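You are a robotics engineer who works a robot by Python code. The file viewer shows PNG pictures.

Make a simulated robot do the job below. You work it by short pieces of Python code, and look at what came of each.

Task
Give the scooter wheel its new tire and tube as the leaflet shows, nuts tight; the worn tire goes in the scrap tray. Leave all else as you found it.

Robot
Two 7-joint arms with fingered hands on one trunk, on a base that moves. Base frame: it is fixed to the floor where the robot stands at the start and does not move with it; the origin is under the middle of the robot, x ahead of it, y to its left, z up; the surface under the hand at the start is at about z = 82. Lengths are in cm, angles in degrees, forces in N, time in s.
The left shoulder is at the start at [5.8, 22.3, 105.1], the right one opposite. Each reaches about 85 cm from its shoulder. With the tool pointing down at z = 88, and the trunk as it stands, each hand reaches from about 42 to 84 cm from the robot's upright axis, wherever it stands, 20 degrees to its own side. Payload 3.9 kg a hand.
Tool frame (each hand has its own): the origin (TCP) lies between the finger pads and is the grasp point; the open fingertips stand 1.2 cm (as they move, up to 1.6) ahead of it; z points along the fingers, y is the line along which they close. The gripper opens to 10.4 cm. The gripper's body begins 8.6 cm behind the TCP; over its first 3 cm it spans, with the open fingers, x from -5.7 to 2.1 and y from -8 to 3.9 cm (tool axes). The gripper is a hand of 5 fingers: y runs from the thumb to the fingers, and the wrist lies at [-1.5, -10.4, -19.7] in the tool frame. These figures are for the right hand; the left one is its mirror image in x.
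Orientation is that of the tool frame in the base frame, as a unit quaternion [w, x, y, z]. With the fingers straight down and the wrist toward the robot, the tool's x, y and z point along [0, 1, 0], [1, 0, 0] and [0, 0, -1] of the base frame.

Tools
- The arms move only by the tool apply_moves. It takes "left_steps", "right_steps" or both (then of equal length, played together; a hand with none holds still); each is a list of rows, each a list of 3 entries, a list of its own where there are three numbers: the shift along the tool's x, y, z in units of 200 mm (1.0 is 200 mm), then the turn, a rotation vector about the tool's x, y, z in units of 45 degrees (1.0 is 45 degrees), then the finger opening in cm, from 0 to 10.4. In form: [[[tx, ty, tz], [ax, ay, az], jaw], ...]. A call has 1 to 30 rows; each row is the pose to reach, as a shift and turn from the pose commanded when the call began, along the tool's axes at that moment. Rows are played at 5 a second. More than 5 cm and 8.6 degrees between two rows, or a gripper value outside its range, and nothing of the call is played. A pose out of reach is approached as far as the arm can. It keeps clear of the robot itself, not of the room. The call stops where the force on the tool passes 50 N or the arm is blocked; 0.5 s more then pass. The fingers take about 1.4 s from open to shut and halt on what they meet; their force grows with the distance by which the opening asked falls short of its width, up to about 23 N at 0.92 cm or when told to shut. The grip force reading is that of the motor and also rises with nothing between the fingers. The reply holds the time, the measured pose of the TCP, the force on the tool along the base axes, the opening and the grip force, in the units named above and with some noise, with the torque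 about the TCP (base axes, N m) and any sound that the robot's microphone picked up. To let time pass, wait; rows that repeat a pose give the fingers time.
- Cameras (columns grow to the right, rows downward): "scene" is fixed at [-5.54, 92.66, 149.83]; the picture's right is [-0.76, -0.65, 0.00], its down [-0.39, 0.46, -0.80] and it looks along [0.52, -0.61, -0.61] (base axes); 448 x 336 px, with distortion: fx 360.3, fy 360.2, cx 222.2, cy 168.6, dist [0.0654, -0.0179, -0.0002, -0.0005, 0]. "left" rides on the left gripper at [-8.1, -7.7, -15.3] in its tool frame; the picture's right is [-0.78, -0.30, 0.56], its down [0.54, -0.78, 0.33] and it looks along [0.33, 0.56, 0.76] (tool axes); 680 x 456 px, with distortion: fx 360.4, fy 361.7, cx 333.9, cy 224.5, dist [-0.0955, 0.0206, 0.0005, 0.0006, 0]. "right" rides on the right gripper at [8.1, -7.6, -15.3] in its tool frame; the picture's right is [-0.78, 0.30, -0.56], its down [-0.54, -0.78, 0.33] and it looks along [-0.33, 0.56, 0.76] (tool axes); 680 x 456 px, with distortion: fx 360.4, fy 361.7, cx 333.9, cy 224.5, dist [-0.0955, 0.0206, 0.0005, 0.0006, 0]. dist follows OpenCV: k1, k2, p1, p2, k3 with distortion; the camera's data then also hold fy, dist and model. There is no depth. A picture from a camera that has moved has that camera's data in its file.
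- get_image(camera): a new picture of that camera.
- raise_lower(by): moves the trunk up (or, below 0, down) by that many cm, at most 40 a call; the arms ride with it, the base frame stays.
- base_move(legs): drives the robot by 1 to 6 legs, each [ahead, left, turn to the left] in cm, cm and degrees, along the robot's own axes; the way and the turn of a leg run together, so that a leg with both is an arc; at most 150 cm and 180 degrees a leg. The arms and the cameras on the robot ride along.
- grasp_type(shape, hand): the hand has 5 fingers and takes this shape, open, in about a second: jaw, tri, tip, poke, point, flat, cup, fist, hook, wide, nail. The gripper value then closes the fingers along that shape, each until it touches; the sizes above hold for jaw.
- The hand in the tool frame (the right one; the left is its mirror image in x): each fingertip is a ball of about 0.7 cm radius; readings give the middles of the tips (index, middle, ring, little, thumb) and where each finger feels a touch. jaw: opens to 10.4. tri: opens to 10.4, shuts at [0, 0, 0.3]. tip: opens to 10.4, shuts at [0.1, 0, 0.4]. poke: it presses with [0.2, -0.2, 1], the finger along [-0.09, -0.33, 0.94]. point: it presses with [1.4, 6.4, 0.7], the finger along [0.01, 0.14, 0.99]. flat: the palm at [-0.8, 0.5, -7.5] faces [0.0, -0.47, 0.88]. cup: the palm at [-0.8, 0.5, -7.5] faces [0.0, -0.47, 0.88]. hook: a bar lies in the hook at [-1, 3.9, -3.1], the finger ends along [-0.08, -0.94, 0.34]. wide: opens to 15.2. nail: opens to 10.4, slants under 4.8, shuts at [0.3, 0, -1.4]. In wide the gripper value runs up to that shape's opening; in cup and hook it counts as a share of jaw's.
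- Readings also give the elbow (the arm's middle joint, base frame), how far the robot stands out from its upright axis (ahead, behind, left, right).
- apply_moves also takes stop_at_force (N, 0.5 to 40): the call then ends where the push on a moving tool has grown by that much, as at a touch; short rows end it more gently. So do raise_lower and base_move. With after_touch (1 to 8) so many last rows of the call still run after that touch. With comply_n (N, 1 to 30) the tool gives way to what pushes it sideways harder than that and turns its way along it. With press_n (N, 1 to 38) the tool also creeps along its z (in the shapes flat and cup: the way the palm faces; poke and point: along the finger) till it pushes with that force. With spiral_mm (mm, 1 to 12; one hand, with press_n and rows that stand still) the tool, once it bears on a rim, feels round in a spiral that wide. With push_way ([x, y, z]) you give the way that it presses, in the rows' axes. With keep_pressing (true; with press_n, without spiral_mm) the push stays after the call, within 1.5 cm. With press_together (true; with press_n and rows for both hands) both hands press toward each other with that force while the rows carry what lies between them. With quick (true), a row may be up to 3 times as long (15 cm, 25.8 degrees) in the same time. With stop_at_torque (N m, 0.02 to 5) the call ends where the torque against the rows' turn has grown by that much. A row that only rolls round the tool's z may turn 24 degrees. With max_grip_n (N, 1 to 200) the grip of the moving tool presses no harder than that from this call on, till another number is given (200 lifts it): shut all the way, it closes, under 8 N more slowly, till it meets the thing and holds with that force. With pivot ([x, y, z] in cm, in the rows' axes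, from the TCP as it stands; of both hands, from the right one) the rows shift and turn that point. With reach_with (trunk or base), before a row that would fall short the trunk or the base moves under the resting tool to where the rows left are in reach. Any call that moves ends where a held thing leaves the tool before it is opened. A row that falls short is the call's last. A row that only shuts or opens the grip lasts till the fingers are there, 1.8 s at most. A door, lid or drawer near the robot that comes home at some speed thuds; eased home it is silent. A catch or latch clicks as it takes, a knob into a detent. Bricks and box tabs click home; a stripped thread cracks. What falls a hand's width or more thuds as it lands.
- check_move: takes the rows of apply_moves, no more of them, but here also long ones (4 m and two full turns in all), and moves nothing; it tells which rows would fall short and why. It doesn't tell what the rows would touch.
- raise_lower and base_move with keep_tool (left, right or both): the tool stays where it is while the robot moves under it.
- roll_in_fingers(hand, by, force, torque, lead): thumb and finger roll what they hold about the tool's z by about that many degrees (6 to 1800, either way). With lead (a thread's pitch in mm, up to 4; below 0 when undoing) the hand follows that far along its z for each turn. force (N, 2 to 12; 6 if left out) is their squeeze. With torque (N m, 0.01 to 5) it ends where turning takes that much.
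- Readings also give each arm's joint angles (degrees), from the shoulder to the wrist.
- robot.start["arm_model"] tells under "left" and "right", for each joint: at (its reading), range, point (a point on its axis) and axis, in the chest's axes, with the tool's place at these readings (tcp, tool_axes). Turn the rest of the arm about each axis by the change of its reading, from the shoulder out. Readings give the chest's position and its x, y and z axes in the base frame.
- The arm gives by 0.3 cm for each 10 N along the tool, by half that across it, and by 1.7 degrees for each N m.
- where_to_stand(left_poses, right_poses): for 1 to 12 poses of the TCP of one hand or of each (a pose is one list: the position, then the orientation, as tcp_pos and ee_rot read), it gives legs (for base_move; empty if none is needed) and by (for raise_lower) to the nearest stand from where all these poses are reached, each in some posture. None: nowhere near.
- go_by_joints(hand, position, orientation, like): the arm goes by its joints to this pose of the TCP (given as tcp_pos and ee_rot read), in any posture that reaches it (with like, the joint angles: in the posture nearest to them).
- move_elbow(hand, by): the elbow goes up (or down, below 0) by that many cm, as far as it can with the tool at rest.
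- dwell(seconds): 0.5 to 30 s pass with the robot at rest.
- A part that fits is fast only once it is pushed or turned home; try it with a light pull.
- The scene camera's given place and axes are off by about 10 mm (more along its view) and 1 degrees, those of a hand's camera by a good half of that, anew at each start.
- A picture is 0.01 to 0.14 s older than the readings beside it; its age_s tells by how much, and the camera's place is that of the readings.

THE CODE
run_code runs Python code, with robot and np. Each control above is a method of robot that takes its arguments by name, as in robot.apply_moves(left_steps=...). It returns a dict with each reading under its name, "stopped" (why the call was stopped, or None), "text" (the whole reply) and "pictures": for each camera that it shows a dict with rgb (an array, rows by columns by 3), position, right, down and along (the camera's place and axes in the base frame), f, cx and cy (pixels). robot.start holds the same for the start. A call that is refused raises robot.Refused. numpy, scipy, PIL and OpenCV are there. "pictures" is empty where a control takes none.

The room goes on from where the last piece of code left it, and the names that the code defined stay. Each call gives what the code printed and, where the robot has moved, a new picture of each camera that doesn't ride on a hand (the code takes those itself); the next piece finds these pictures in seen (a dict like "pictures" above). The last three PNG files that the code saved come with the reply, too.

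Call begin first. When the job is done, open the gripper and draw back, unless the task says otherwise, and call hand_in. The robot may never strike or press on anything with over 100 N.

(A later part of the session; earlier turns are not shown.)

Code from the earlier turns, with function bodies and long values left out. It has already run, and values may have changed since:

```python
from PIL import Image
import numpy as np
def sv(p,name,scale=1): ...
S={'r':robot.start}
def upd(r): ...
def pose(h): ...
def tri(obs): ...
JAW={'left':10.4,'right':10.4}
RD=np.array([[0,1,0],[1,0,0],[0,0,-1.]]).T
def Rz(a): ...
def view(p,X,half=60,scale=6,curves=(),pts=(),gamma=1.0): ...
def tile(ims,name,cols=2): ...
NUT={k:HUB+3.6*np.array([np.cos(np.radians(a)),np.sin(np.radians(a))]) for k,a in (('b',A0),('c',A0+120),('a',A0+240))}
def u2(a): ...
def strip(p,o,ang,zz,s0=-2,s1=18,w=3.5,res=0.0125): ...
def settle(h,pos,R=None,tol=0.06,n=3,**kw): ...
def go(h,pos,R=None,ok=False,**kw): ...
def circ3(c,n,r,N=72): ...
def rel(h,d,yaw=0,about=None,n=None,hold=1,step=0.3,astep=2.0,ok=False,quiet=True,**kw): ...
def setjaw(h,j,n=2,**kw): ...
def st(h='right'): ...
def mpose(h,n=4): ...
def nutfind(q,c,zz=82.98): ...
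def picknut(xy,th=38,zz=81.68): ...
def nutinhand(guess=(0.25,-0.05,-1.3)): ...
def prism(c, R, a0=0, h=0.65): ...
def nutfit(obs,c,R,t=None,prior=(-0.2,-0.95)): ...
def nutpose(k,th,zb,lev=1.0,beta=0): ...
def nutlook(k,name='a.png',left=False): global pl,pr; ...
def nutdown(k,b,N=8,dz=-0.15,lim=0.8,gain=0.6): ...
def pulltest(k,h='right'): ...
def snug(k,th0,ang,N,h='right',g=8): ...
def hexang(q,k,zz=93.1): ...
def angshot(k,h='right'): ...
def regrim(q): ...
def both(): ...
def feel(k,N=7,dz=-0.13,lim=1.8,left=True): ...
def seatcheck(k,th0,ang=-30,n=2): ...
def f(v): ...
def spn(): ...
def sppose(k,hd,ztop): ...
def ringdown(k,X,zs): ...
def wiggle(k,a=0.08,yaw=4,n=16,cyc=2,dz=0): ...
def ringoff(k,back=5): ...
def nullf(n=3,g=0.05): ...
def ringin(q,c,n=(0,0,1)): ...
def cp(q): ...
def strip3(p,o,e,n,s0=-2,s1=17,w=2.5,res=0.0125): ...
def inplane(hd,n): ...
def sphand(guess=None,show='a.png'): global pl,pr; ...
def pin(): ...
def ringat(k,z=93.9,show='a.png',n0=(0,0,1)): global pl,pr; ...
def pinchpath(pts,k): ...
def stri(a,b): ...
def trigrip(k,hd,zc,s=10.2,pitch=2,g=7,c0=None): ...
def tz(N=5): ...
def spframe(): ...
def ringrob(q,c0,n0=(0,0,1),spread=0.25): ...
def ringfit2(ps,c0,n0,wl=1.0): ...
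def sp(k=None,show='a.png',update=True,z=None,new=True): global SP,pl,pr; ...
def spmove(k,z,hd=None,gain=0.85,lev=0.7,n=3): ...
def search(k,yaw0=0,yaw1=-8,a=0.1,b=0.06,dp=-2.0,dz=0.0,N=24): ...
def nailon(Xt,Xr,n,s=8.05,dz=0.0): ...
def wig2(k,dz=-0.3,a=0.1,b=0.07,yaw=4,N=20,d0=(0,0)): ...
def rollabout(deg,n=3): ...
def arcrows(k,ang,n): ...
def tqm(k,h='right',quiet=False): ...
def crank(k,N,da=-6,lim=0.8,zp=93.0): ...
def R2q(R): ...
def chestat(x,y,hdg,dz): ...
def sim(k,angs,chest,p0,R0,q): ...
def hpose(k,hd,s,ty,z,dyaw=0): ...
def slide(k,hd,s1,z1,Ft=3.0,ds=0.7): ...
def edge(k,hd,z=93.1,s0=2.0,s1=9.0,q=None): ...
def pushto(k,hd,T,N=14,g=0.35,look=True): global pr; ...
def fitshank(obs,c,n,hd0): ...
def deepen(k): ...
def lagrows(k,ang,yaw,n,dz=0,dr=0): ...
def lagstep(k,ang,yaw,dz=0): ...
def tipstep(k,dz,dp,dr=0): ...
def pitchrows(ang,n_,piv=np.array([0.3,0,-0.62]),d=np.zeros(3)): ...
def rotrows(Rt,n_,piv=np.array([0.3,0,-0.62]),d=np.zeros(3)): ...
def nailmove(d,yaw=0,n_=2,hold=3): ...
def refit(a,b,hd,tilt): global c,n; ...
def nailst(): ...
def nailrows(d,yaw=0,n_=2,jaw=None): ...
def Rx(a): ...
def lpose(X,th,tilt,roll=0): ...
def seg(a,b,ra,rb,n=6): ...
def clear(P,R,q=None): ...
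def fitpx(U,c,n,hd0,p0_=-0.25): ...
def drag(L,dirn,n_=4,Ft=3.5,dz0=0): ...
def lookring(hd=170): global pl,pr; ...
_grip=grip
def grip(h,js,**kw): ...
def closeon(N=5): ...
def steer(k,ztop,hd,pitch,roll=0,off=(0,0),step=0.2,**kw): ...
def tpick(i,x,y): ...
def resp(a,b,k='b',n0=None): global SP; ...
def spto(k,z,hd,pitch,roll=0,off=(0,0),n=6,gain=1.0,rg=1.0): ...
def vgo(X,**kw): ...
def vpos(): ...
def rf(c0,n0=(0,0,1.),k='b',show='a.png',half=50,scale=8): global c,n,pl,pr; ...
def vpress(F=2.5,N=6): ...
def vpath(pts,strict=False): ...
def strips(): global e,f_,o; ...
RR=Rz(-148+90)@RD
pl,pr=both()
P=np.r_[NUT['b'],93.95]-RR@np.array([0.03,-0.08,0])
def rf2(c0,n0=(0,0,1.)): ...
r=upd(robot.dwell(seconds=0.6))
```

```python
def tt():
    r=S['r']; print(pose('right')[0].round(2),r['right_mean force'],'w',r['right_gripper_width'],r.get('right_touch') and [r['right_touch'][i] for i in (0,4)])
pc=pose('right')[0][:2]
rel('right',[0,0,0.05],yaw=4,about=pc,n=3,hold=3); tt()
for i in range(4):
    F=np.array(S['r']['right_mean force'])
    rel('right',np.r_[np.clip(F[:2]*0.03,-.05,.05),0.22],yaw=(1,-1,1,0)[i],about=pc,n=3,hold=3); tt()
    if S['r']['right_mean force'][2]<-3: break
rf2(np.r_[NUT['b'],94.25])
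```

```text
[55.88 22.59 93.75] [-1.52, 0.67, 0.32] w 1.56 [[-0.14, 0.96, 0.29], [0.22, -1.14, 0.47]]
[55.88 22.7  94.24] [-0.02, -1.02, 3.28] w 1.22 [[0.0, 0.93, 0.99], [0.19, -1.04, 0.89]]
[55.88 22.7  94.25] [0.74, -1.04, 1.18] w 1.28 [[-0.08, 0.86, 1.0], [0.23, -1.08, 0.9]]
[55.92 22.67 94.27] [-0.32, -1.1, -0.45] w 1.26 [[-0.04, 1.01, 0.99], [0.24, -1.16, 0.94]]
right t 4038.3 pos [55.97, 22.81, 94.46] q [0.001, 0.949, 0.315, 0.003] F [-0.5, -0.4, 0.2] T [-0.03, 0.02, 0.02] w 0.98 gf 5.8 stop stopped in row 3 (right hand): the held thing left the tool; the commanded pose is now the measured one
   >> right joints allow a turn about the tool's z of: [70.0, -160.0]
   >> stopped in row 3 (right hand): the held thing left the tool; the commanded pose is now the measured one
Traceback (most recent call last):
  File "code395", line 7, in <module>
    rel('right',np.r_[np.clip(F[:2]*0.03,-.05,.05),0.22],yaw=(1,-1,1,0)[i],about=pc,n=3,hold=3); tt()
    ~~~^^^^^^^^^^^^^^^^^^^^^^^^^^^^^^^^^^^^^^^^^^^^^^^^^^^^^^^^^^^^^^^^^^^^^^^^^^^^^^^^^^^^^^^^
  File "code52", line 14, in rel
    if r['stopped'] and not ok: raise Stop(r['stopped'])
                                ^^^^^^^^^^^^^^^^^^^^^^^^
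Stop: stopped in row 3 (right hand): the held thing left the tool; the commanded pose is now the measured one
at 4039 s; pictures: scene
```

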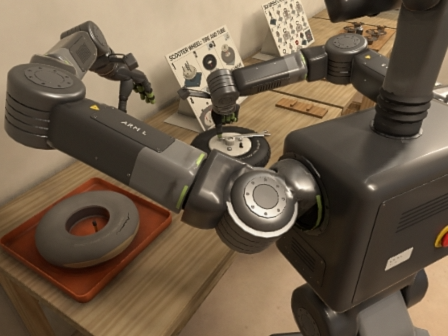

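```python
rel('right',[0,0,2.5],step=0.4,hold=1)
r=upd(robot.grasp_type(shape='nail',hand='right')); JAW['right']=10.4; setjaw('right',3.0,n=4); print(S['r']['right_fingertips'])
rf2(np.r_[NUT['b'],93.45]); print(edge('b',-124,s0=1.3,s1=4))
Image.fromarray(strip(pl,NUT['b'],-122,93.1,s0=-2,s1=14,w=3,res=0.01)).save('b.png')
```

```text
[[0.18, 2.26, -1.46], [-0.98, -0.37, -4.66], [-2.49, -0.67, -5.53], [-3.54, -0.82, -6.24], [0.27, -2.28, -1.48]]
bottom off ax 0.20 lat -0.05 z 93.10 pitch 1.7 roll 0.5 sc 23.4 V [55.99 22.87 96.01] F [-0.03, 0.39, 0.12] None
-127.00000000000001
at 4048 s; pictures: scene, a.png, b.png
```

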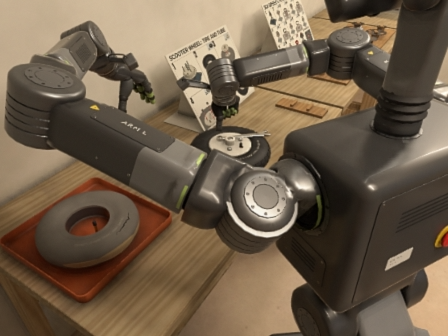

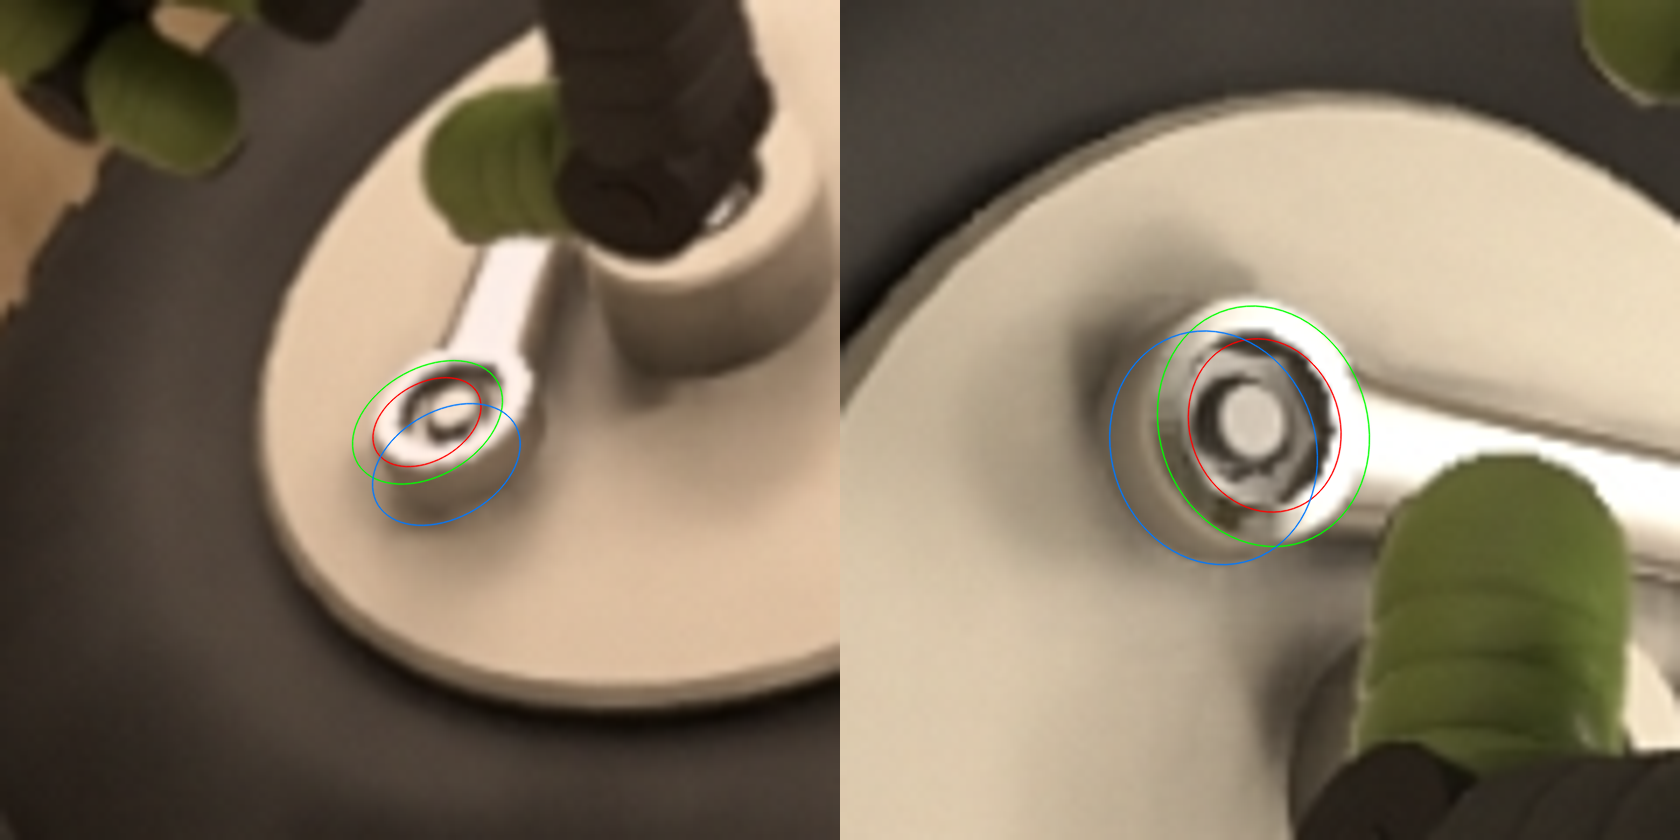

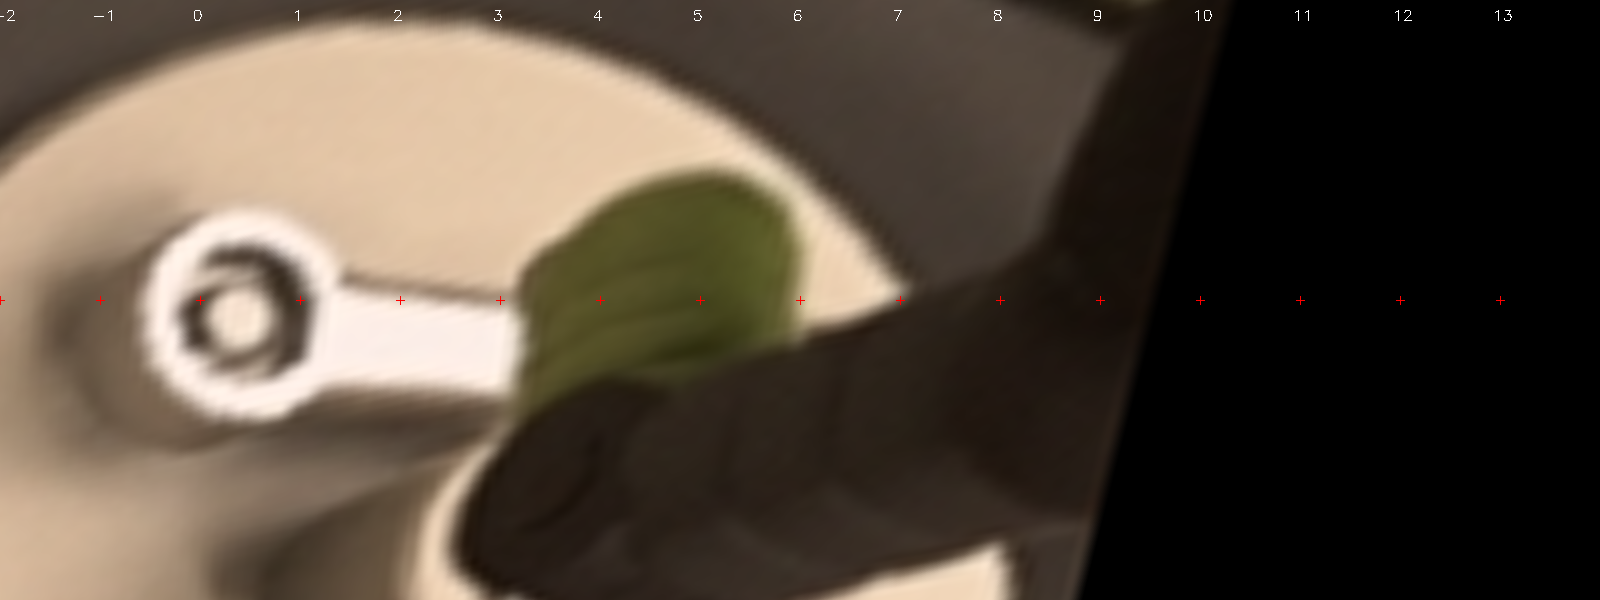

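```python
RR=Rz(-160+90)@RD
P=np.r_[NUT['b'],92.9]-RR@np.array([0.25,-0.08,0])
go('right',P+[0,0,1.2],RR,step=0.6,astep=3,quiet=True,hold=1); go('right',P,RR,step=0.3,quiet=True,hold=2); settle('right',P,RR,tol=0.06,n=2); st()
rel('right',[0,0,-0.85],step=0.12,hold=3); st()
for i in range(7):
    if S['r']['right_mean force'][2]>0.9: break
    rel('right',[0,0,-0.07],n=1,hold=3)
st(); print(S['r'].get('right_touch'))
r=_grip('right',[2.6,0,0,0],max_grip_n=6); r=upd(robot.dwell(seconds=0.6)); st(); print(r.get('right_touch'))
rf2(np.r_[NUT['b'],93.45])
```

```text
[55.6  22.64 92.89] F [0.08, -0.44, 0.26] Ttool [-0.    0.01  0.01] w 3.01 gf 0.0 tipz [-1.46, -4.66, -5.53, -6.24, -1.48]
[55.58 22.6  92.1 ] F [0.19, 0.12, -0.12] Ttool [-0.01 -0.01 -0.01] w 3.01 gf 0.0 tipz [-1.46, -4.66, -5.53, -6.24, -1.48]
[55.52 22.62 91.74] F [-0.21, -0.44, 2.33] Ttool [-0.05  0.01  0.03] w 3.04 gf 0.0 tipz [-1.46, -4.66, -5.53, -6.26, -1.48]
None
right t 4067.2 pos [55.52, 22.67, 91.74] q [0.001, 0.985, 0.174, 0.002] F [-0.3, -0.1, 1.5] T [0.02, 0.02, 0.03] w 1.71 gf 6.5 stop None
   >> left_mean force: [-0.06, 0.01, 0.0]
   >> right_mean force: [-0.22, -0.16, 2.12]
   >> right_touch: [[0.42, 1.13, -0.99], -, -, -, [0.42, -1.11, -0.89]]
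   >> right joints allow a turn about the tool's z of: [50.0, -180.0]
   tips [[0.33, 1.48, -1.45], [-0.85, -0.23, -5.94], [-2.56, -0.39, -6.57], [-3.71, -0.63, -7.01], [0.24, -1.62, -1.58]]
[55.5  22.66 91.77] F [-1.16, -0.59, 3.71] Ttool [ 0.02  0.04 -0.03] w 1.69 gf 5.9 tipz [-1.45, -5.94, -6.57, -7.01, -1.59]
[[0.52, 1.16, -0.72], None, None, None, [0.44, -1.09, -0.84]]
bottom off ax -0.04 lat 0.12 z 93.51 pitch 2.9 roll -3.6 sc 21.4 V [55.55 22.79 90.83] F [-1.16, -0.47, 3.84] None
at 4070 s; pictures: scene, a.png
```

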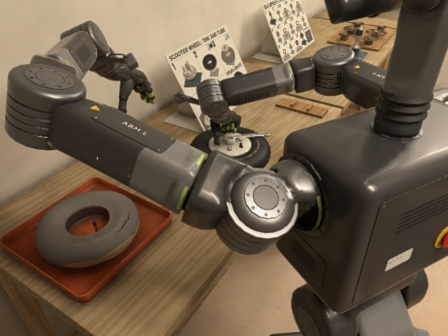

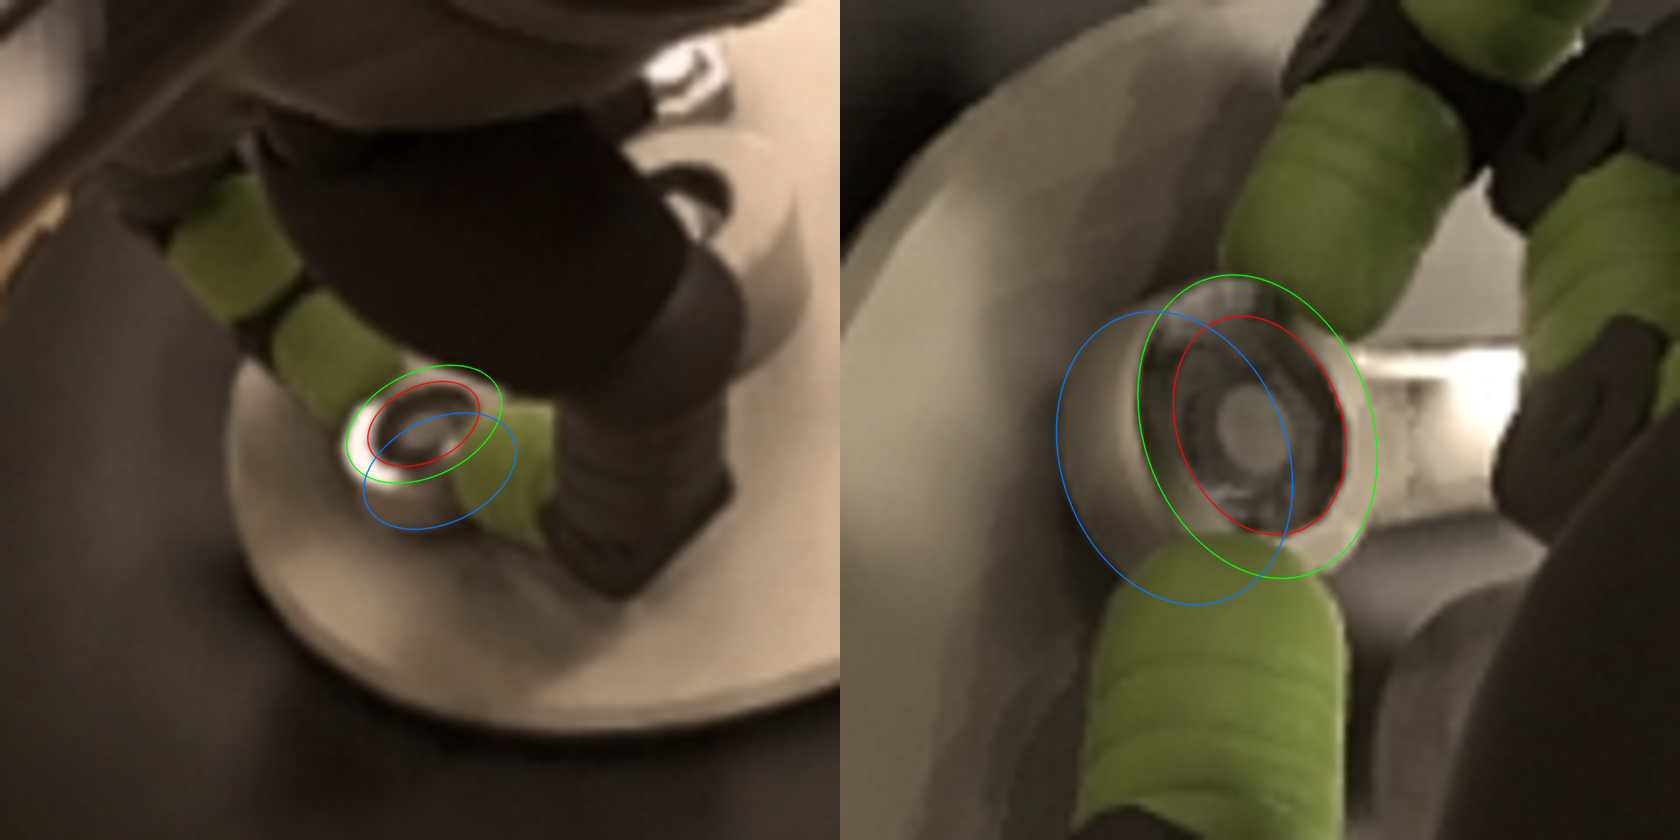

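```python
pc=(pose('right')[0]+pose('right')[1]@np.array([0.35,0,0]))[:2]
rel('right',[0,0,0.1],n=1,hold=3); tt()
rel('right',[0,0,0.05],yaw=5,about=pc,n=4,hold=3); tt()
for i in range(4):
    F=np.array(S['r']['right_mean force'])
    rel('right',np.r_[np.clip(F[:2]*0.03,-.05,.05),0.2],yaw=(1.5,-1,1,0)[i],about=pc,n=3,hold=3); tt()
    if S['r']['right_mean force'][2]<-3: break
rf2(np.r_[NUT['b'],94.2])
```

```text
[55.54 22.65 91.78] [-1.22, -0.51, 1.65] w 1.57 [[0.53, 1.11, -0.77], [0.37, -1.07, -0.98]]
[55.53 22.57 91.62] [-1.07, -1.12, 0.94] w 1.37 [None, [0.3, -1.18, -1.63]]
[55.5  22.53 91.67] [-0.6, 0.57, -0.69] w 1.27 [[0.2, 0.78, -1.02], [0.35, -1.01, -1.6]]
[55.56 22.38 91.98] [-1.91, -0.46, -1.18] w 1.16 [[0.28, 0.83, -1.19], [0.41, -1.03, -1.3]]
[55.36 22.45 92.27] [-0.1, 0.04, -0.14] w 1.07 [[0.26, 0.89, -1.33], [0.39, -0.98, -1.51]]
[55.37 22.49 92.32] [-0.14, 0.03, -0.06] w 1.07 [[0.3, 0.91, -1.31], [0.38, -0.96, -1.65]]
bottom off ax -0.05 lat 0.08 z 94.24 pitch 8.3 roll -3.6 sc 19.2 V [55.4  22.6  91.38] F [0.26, 0.17, -0.22] [[0.15, 0.96, -1.15], None, None, None, [0.36, -0.98, -1.61]]
at 4085 s; pictures: scene, a.png
```

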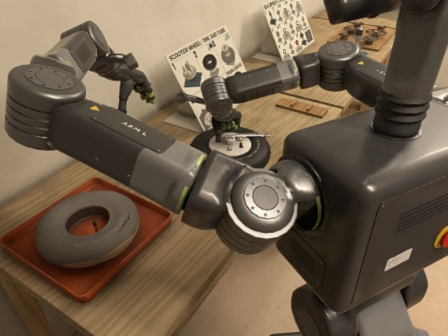

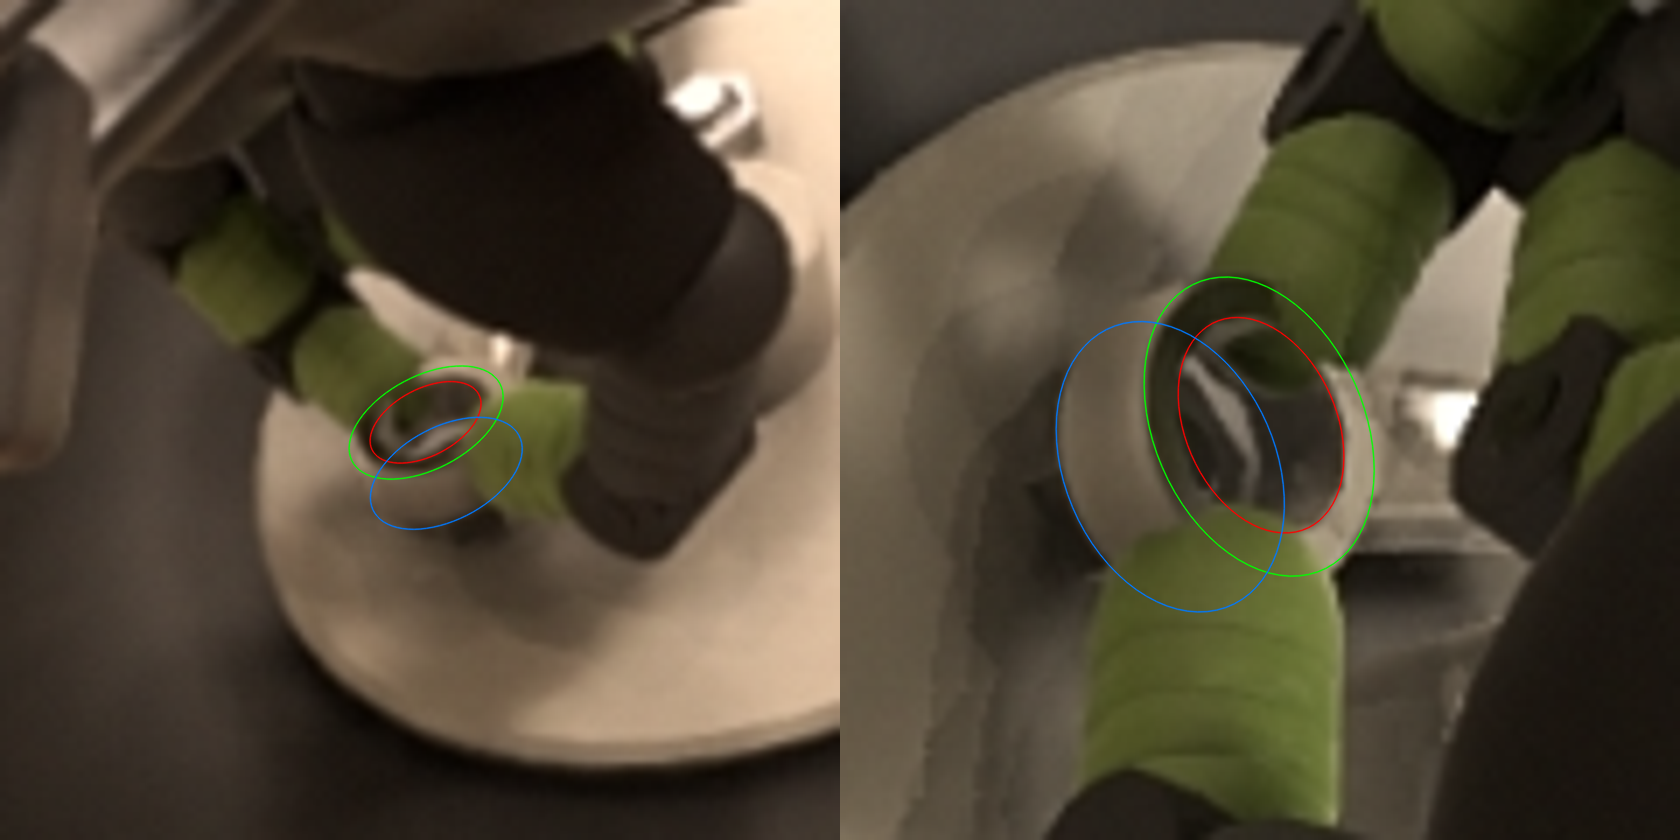

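```python
pc=(pose('right')[0]+pose('right')[1]@np.array([0.35,-0.03,0]))[:2]; print(pc)
rel('right',[0,0,0.05],yaw=12,about=pc,astep=2,hold=3); tt()
pc=(pose('right')[0]+pose('right')[1]@np.array([0.35,-0.03,0]))[:2]
rel('right',[0,0,0],yaw=11,about=pc,astep=2,hold=3); tt()
rf2(np.r_[NUT['b'],94.2]); sv(pl,'b.png',2)
```

```text
[55.67  22.653]
[55.47 22.53 92.44] [-0.09, 0.2, -0.58] w 1.02 [[0.46, 0.87, -1.44], [0.33, -0.89, -1.53]]
[55.52 22.51 92.42] [0.59, -0.05, 0.52] w 0.89 None
bottom off ax 0.53 lat 0.33 z 94.27 pitch -0.8 roll -0.4 sc 14.8 V [55.64 22.53 91.62] F [-0.28, 0.05, 1.86] [[0.3, 0.55, -1.02], None, None, None, [0.58, -0.68, -1.11]]
at 4093 s; pictures: scene, a.png, b.png
```

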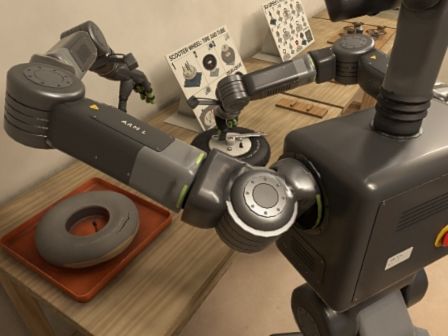

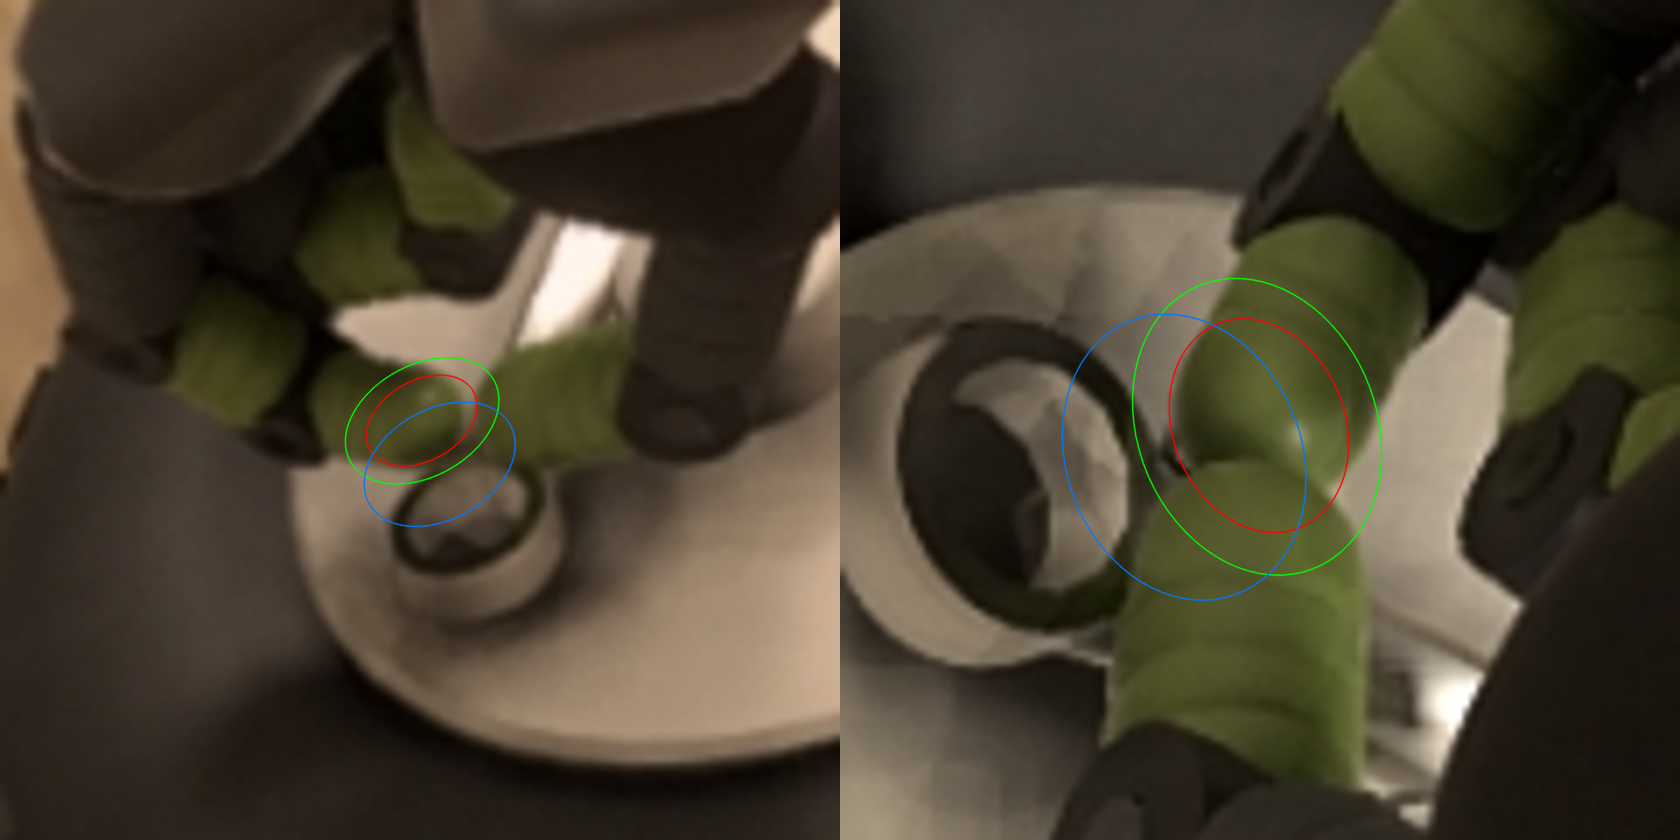

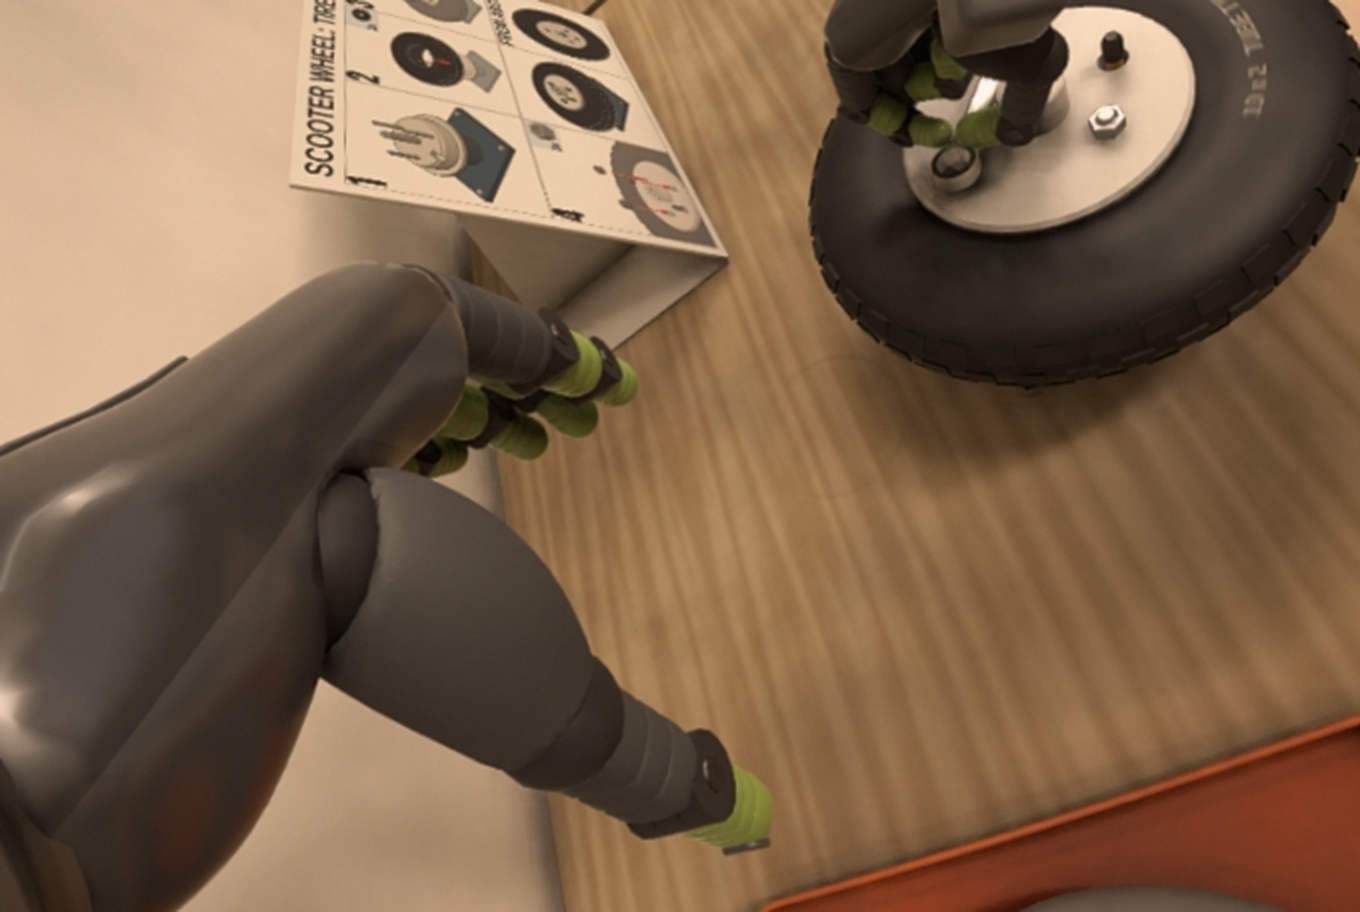

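```python
r=_grip('right',[0.9,1.3,1.7,2.1,2.4,2.4]); st(); print(S['r'].get('right_touch'))
rel('right',[0,0,4.0],step=0.4,hold=1,stop_at_force=2.5)
P,R=hpose('b',-115,6.5,0,96.0); go('right',P,R,step=1,astep=4,quiet=True,hold=1)
go('left',[66,36,104],None,step=1.5,quiet=True,hold=2)
pl,pr=both(); X=np.r_[NUT['b'],93.5]
tile([view(q,X,half=100,scale=4) for q in (pl,pr)],'a.png'); sv(pr,'b.png',2)
```

```text
right t 4099.2 pos [55.57, 22.4, 92.48] q [0.001, 0.907, 0.42, -0.001] F [-0.4, -0.1, 0.8] T [0.04, -0.01, 0.0] w 2.34 gf 0.1 stop None
   >> left_mean force: [-0.02, -0.18, 0.0]
   >> right_mean force: [1.44, 0.38, 1.55]
   >> right joints allow a turn about the tool's z of: [80.0, -150.0]
   tips [[0.18, 1.86, -1.33], [-0.98, -0.44, -4.71], [-2.52, -0.8, -5.44], [-3.65, -0.81, -6.11], [0.23, -2.03, -1.45]]
[55.57 22.4  92.48] F [1.44, 0.38, 1.55] Ttool [ 0.02  0.04 -0.  ] w 2.34 gf 0.1 tipz [-1.33, -4.71, -5.44, -6.11, -1.45]
None
at 4108 s; pictures: scene, a.png, b.png
```

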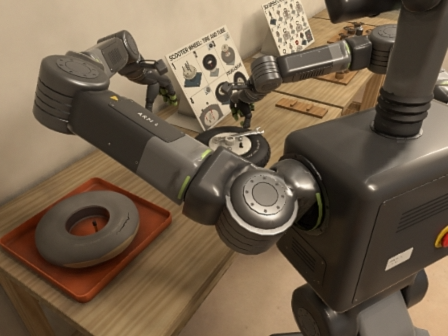

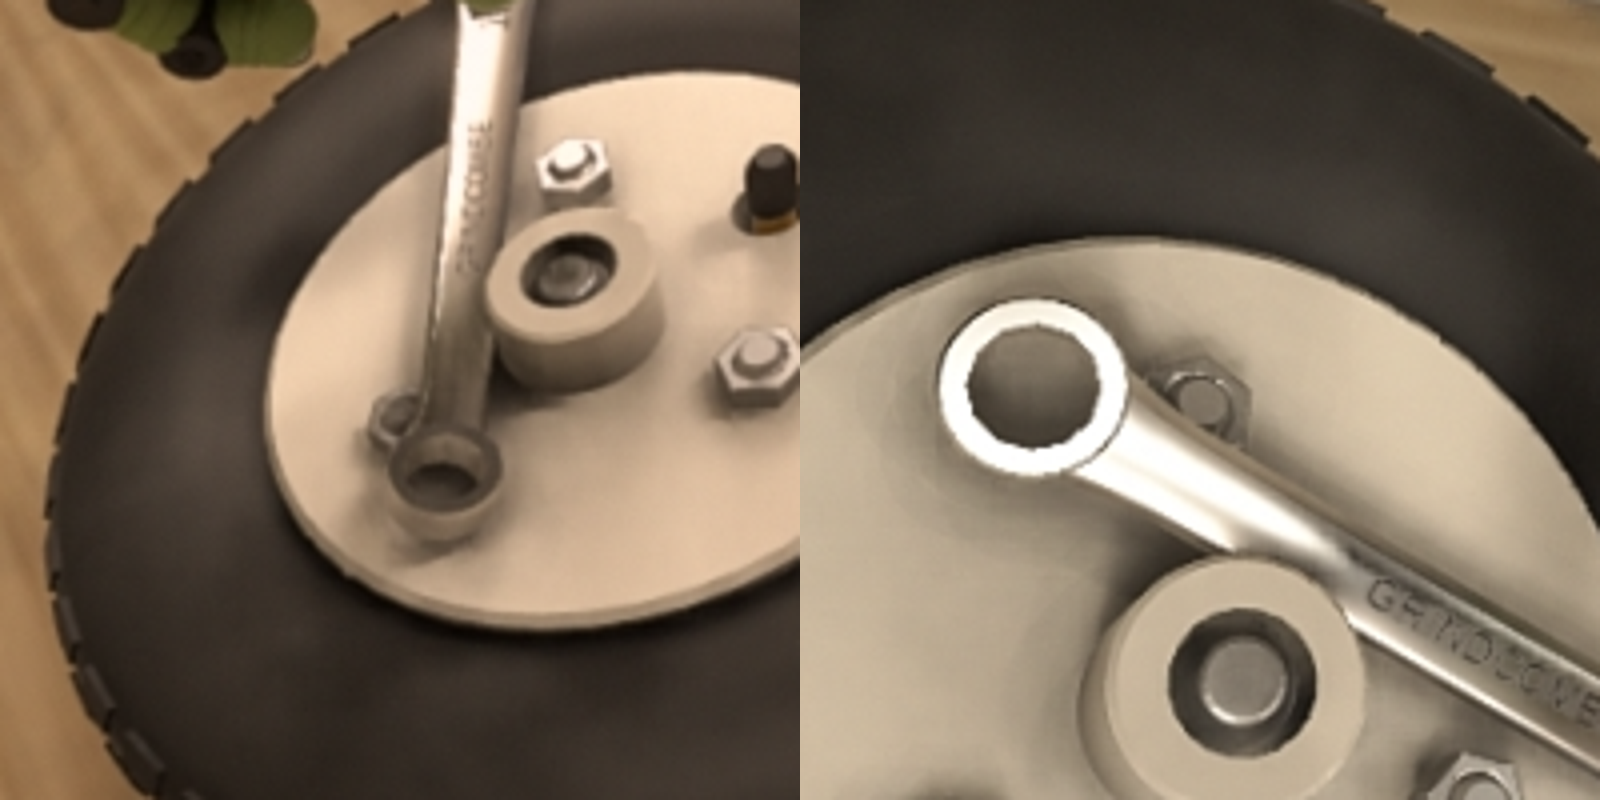

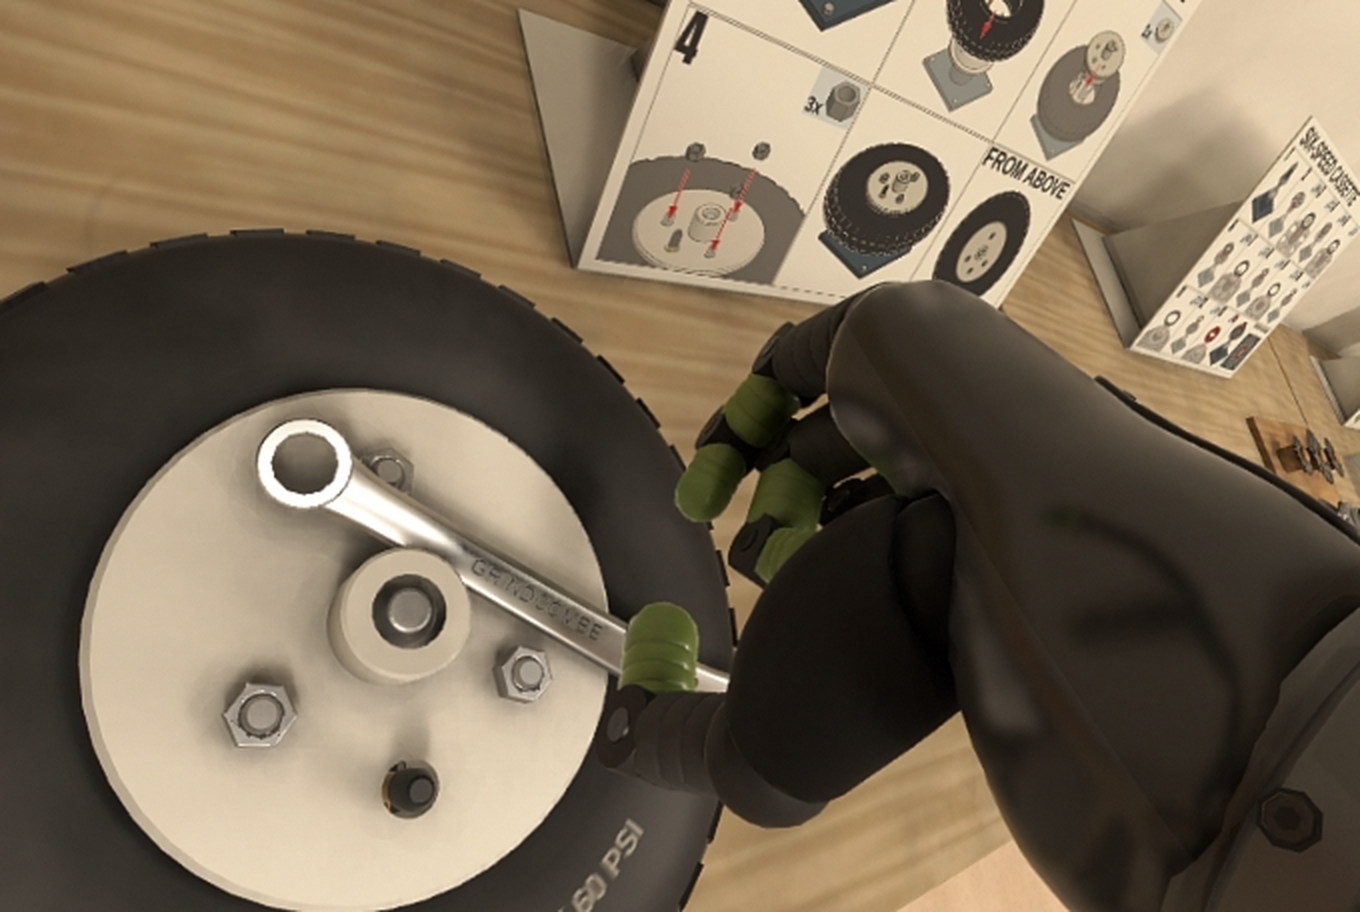

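```python
X,res=tri([tpick(0,445,462),tpick(1,1035,387)]); print(X,res)
c,n,sc_=ringfit2([pl,pr],X,np.r_[0.3*u2(-205),1]); print(c,n,sc_,np.degrees(n[:2]@u2(-115)),np.degrees(n[:2]@u2(-25)))
tile([view(q,c,half=50,scale=8,curves=[circ3(c,n,0.735),circ3(c,n,1.02),circ3(c-0.9*n,n,1.02)]) for q in (pl,pr)],'a.png')
hd=-115; e=inplane(hd,n); o=c-0.28*n; f_=np.cross(n,e)
Image.fromarray(np.vstack([strip3(pr,o,e,n),strip3(pl,o,e,n)])).save('b.png')
Image.fromarray(np.vstack([strip(q,NUT['b'],0,93.1,s0=-1.5,s1=1.5,w=1.2,res=0.005) for q in (pr,pl)])).save('c.png')
```

```text
[55.635 24.829 93.903] [0.01, 0.01]
[55.67  24.854 93.815] [-0.265  0.081  0.961] 23.00636971734513 2.2005593970192407 -15.742926055926958
at 4108 s; pictures: a.png, b.png, c.png
```

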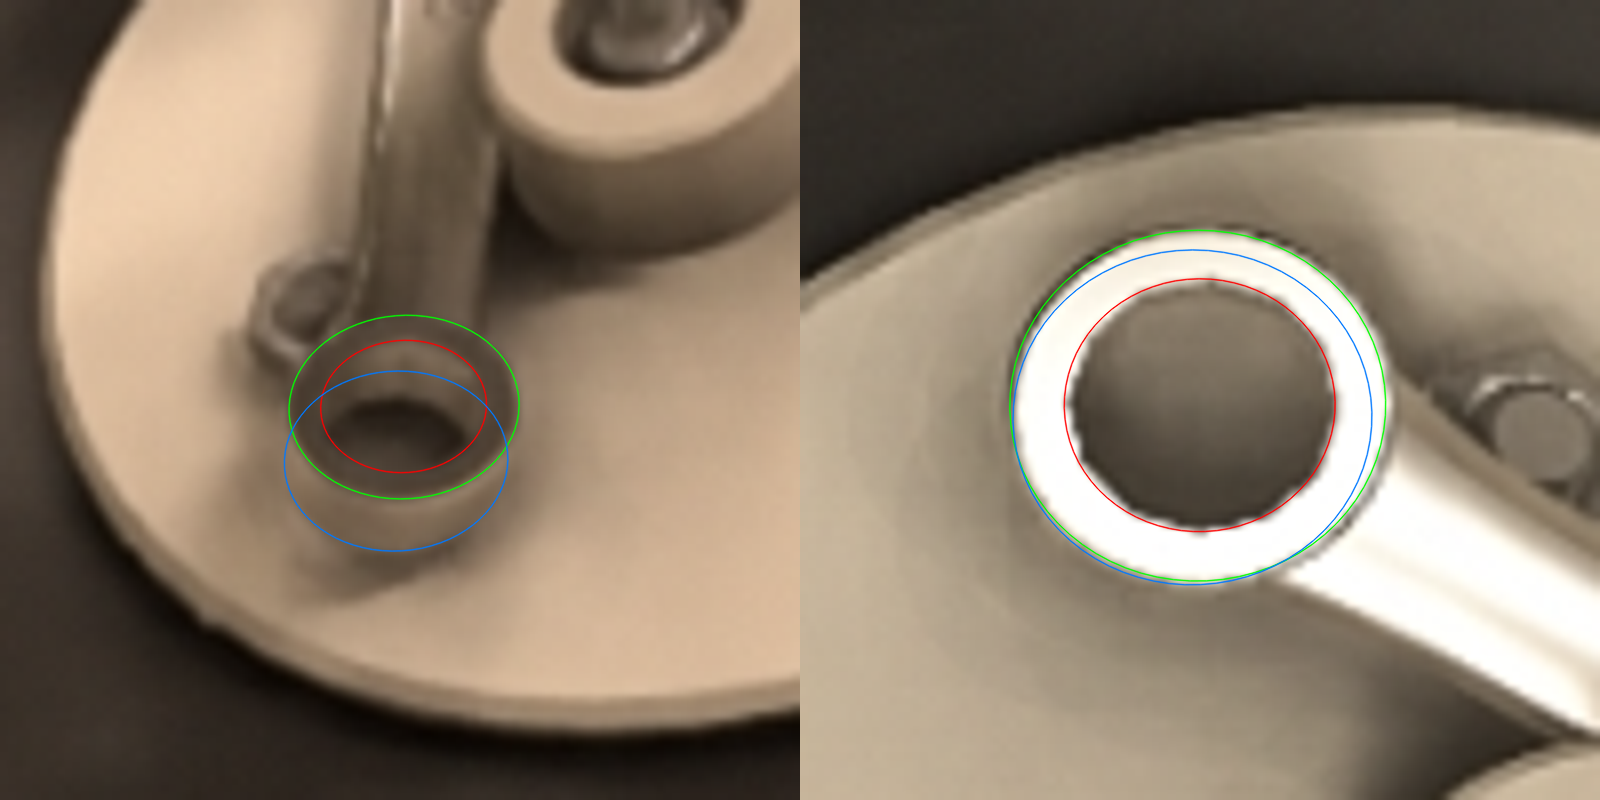

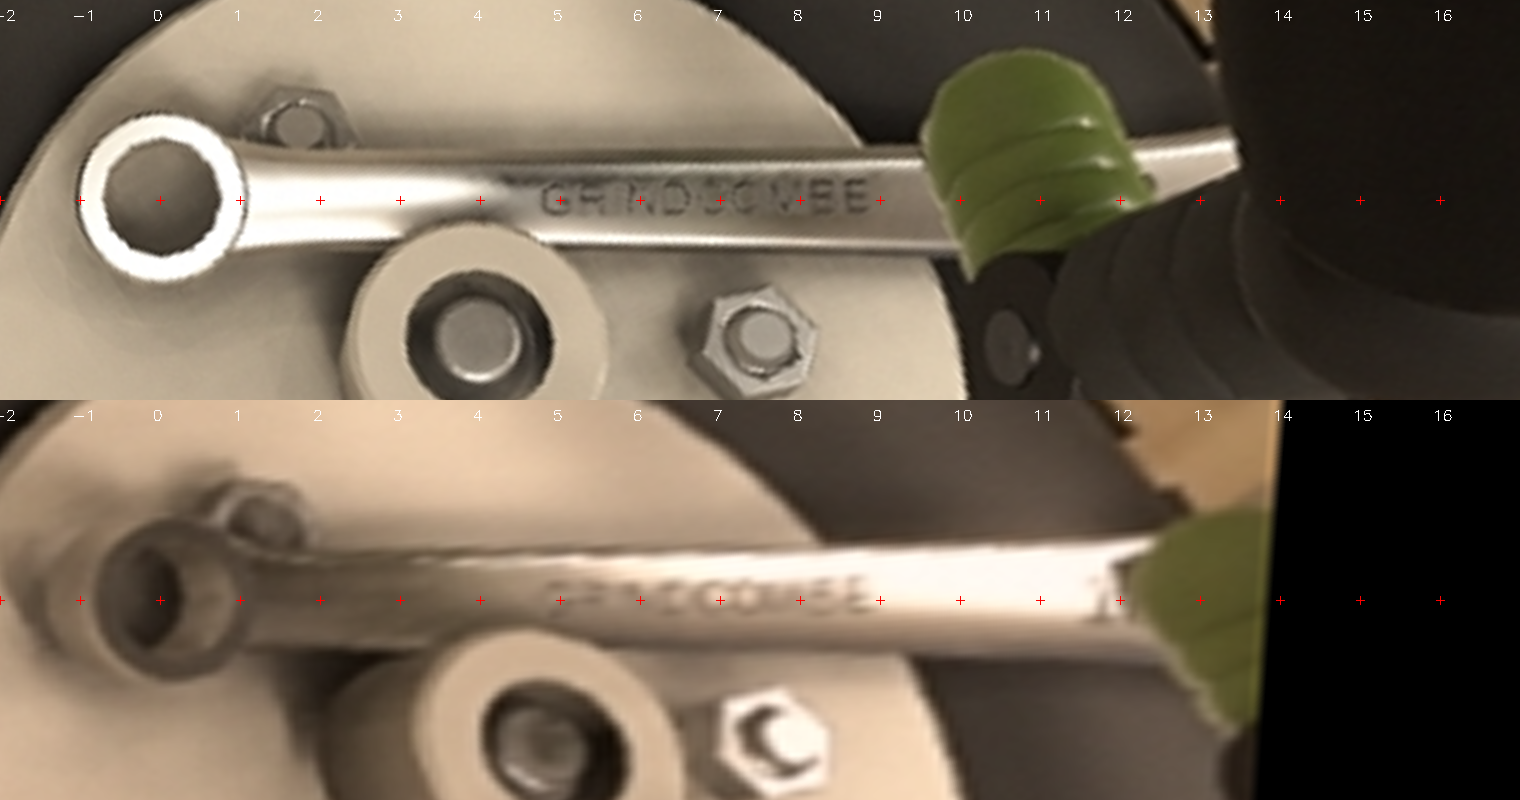

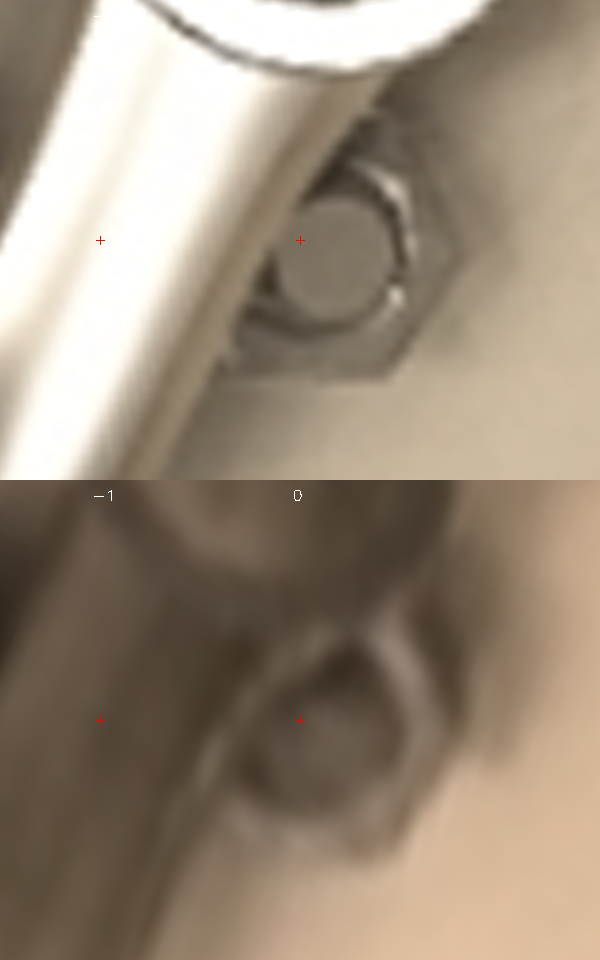

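```python
def hp(c0,hd,s,ty,z):
    R=Rz(hd+90)@RD; P=np.r_[np.array(c0)[:2]+s*u2(hd),0]-R@np.array([0.1,ty,0]); P[2]=z; return P,R
c0=c[:2]-0.45*n[:2]
P,R=hp(c0,-114.6,10.8,-0.1,93.4); go('right',P,R,step=0.8,astep=3,quiet=True,hold=1); settle('right',P,R,tol=0.1,n=2)
P[2]=91.92; go('right',P,R,step=0.2,quiet=True,hold=3); st(); print(S['r'].get('right_touch'))
Q=c0+1.7*u2(-114.6)
rel('right',[0,0,0],yaw=15,about=Q,astep=1.2,hold=3); st(); print(S['r'].get('right_touch'))
pl,pr=both(); X=np.r_[NUT['b']+[-0.5,-3],93.2]
tile([view(q,X,half=130,scale=3) for q in (pl,pr)],'a.png')
```

```text
[51.34 14.76 91.82] F [0.0, 0.19, 0.09] Ttool [-0.03  0.01  0.01] w 2.35 gf 0.1 tipz [-1.31, -4.71, -5.44, -6.11, -1.45]
None
[53.81 13.94 91.83] F [0.0, -0.39, -0.28] Ttool [-0.02 -0.02 -0.  ] w 2.35 gf 0.1 tipz [-1.31, -4.71, -5.44, -6.11, -1.45]
None
at 4122 s; pictures: scene, a.png
```

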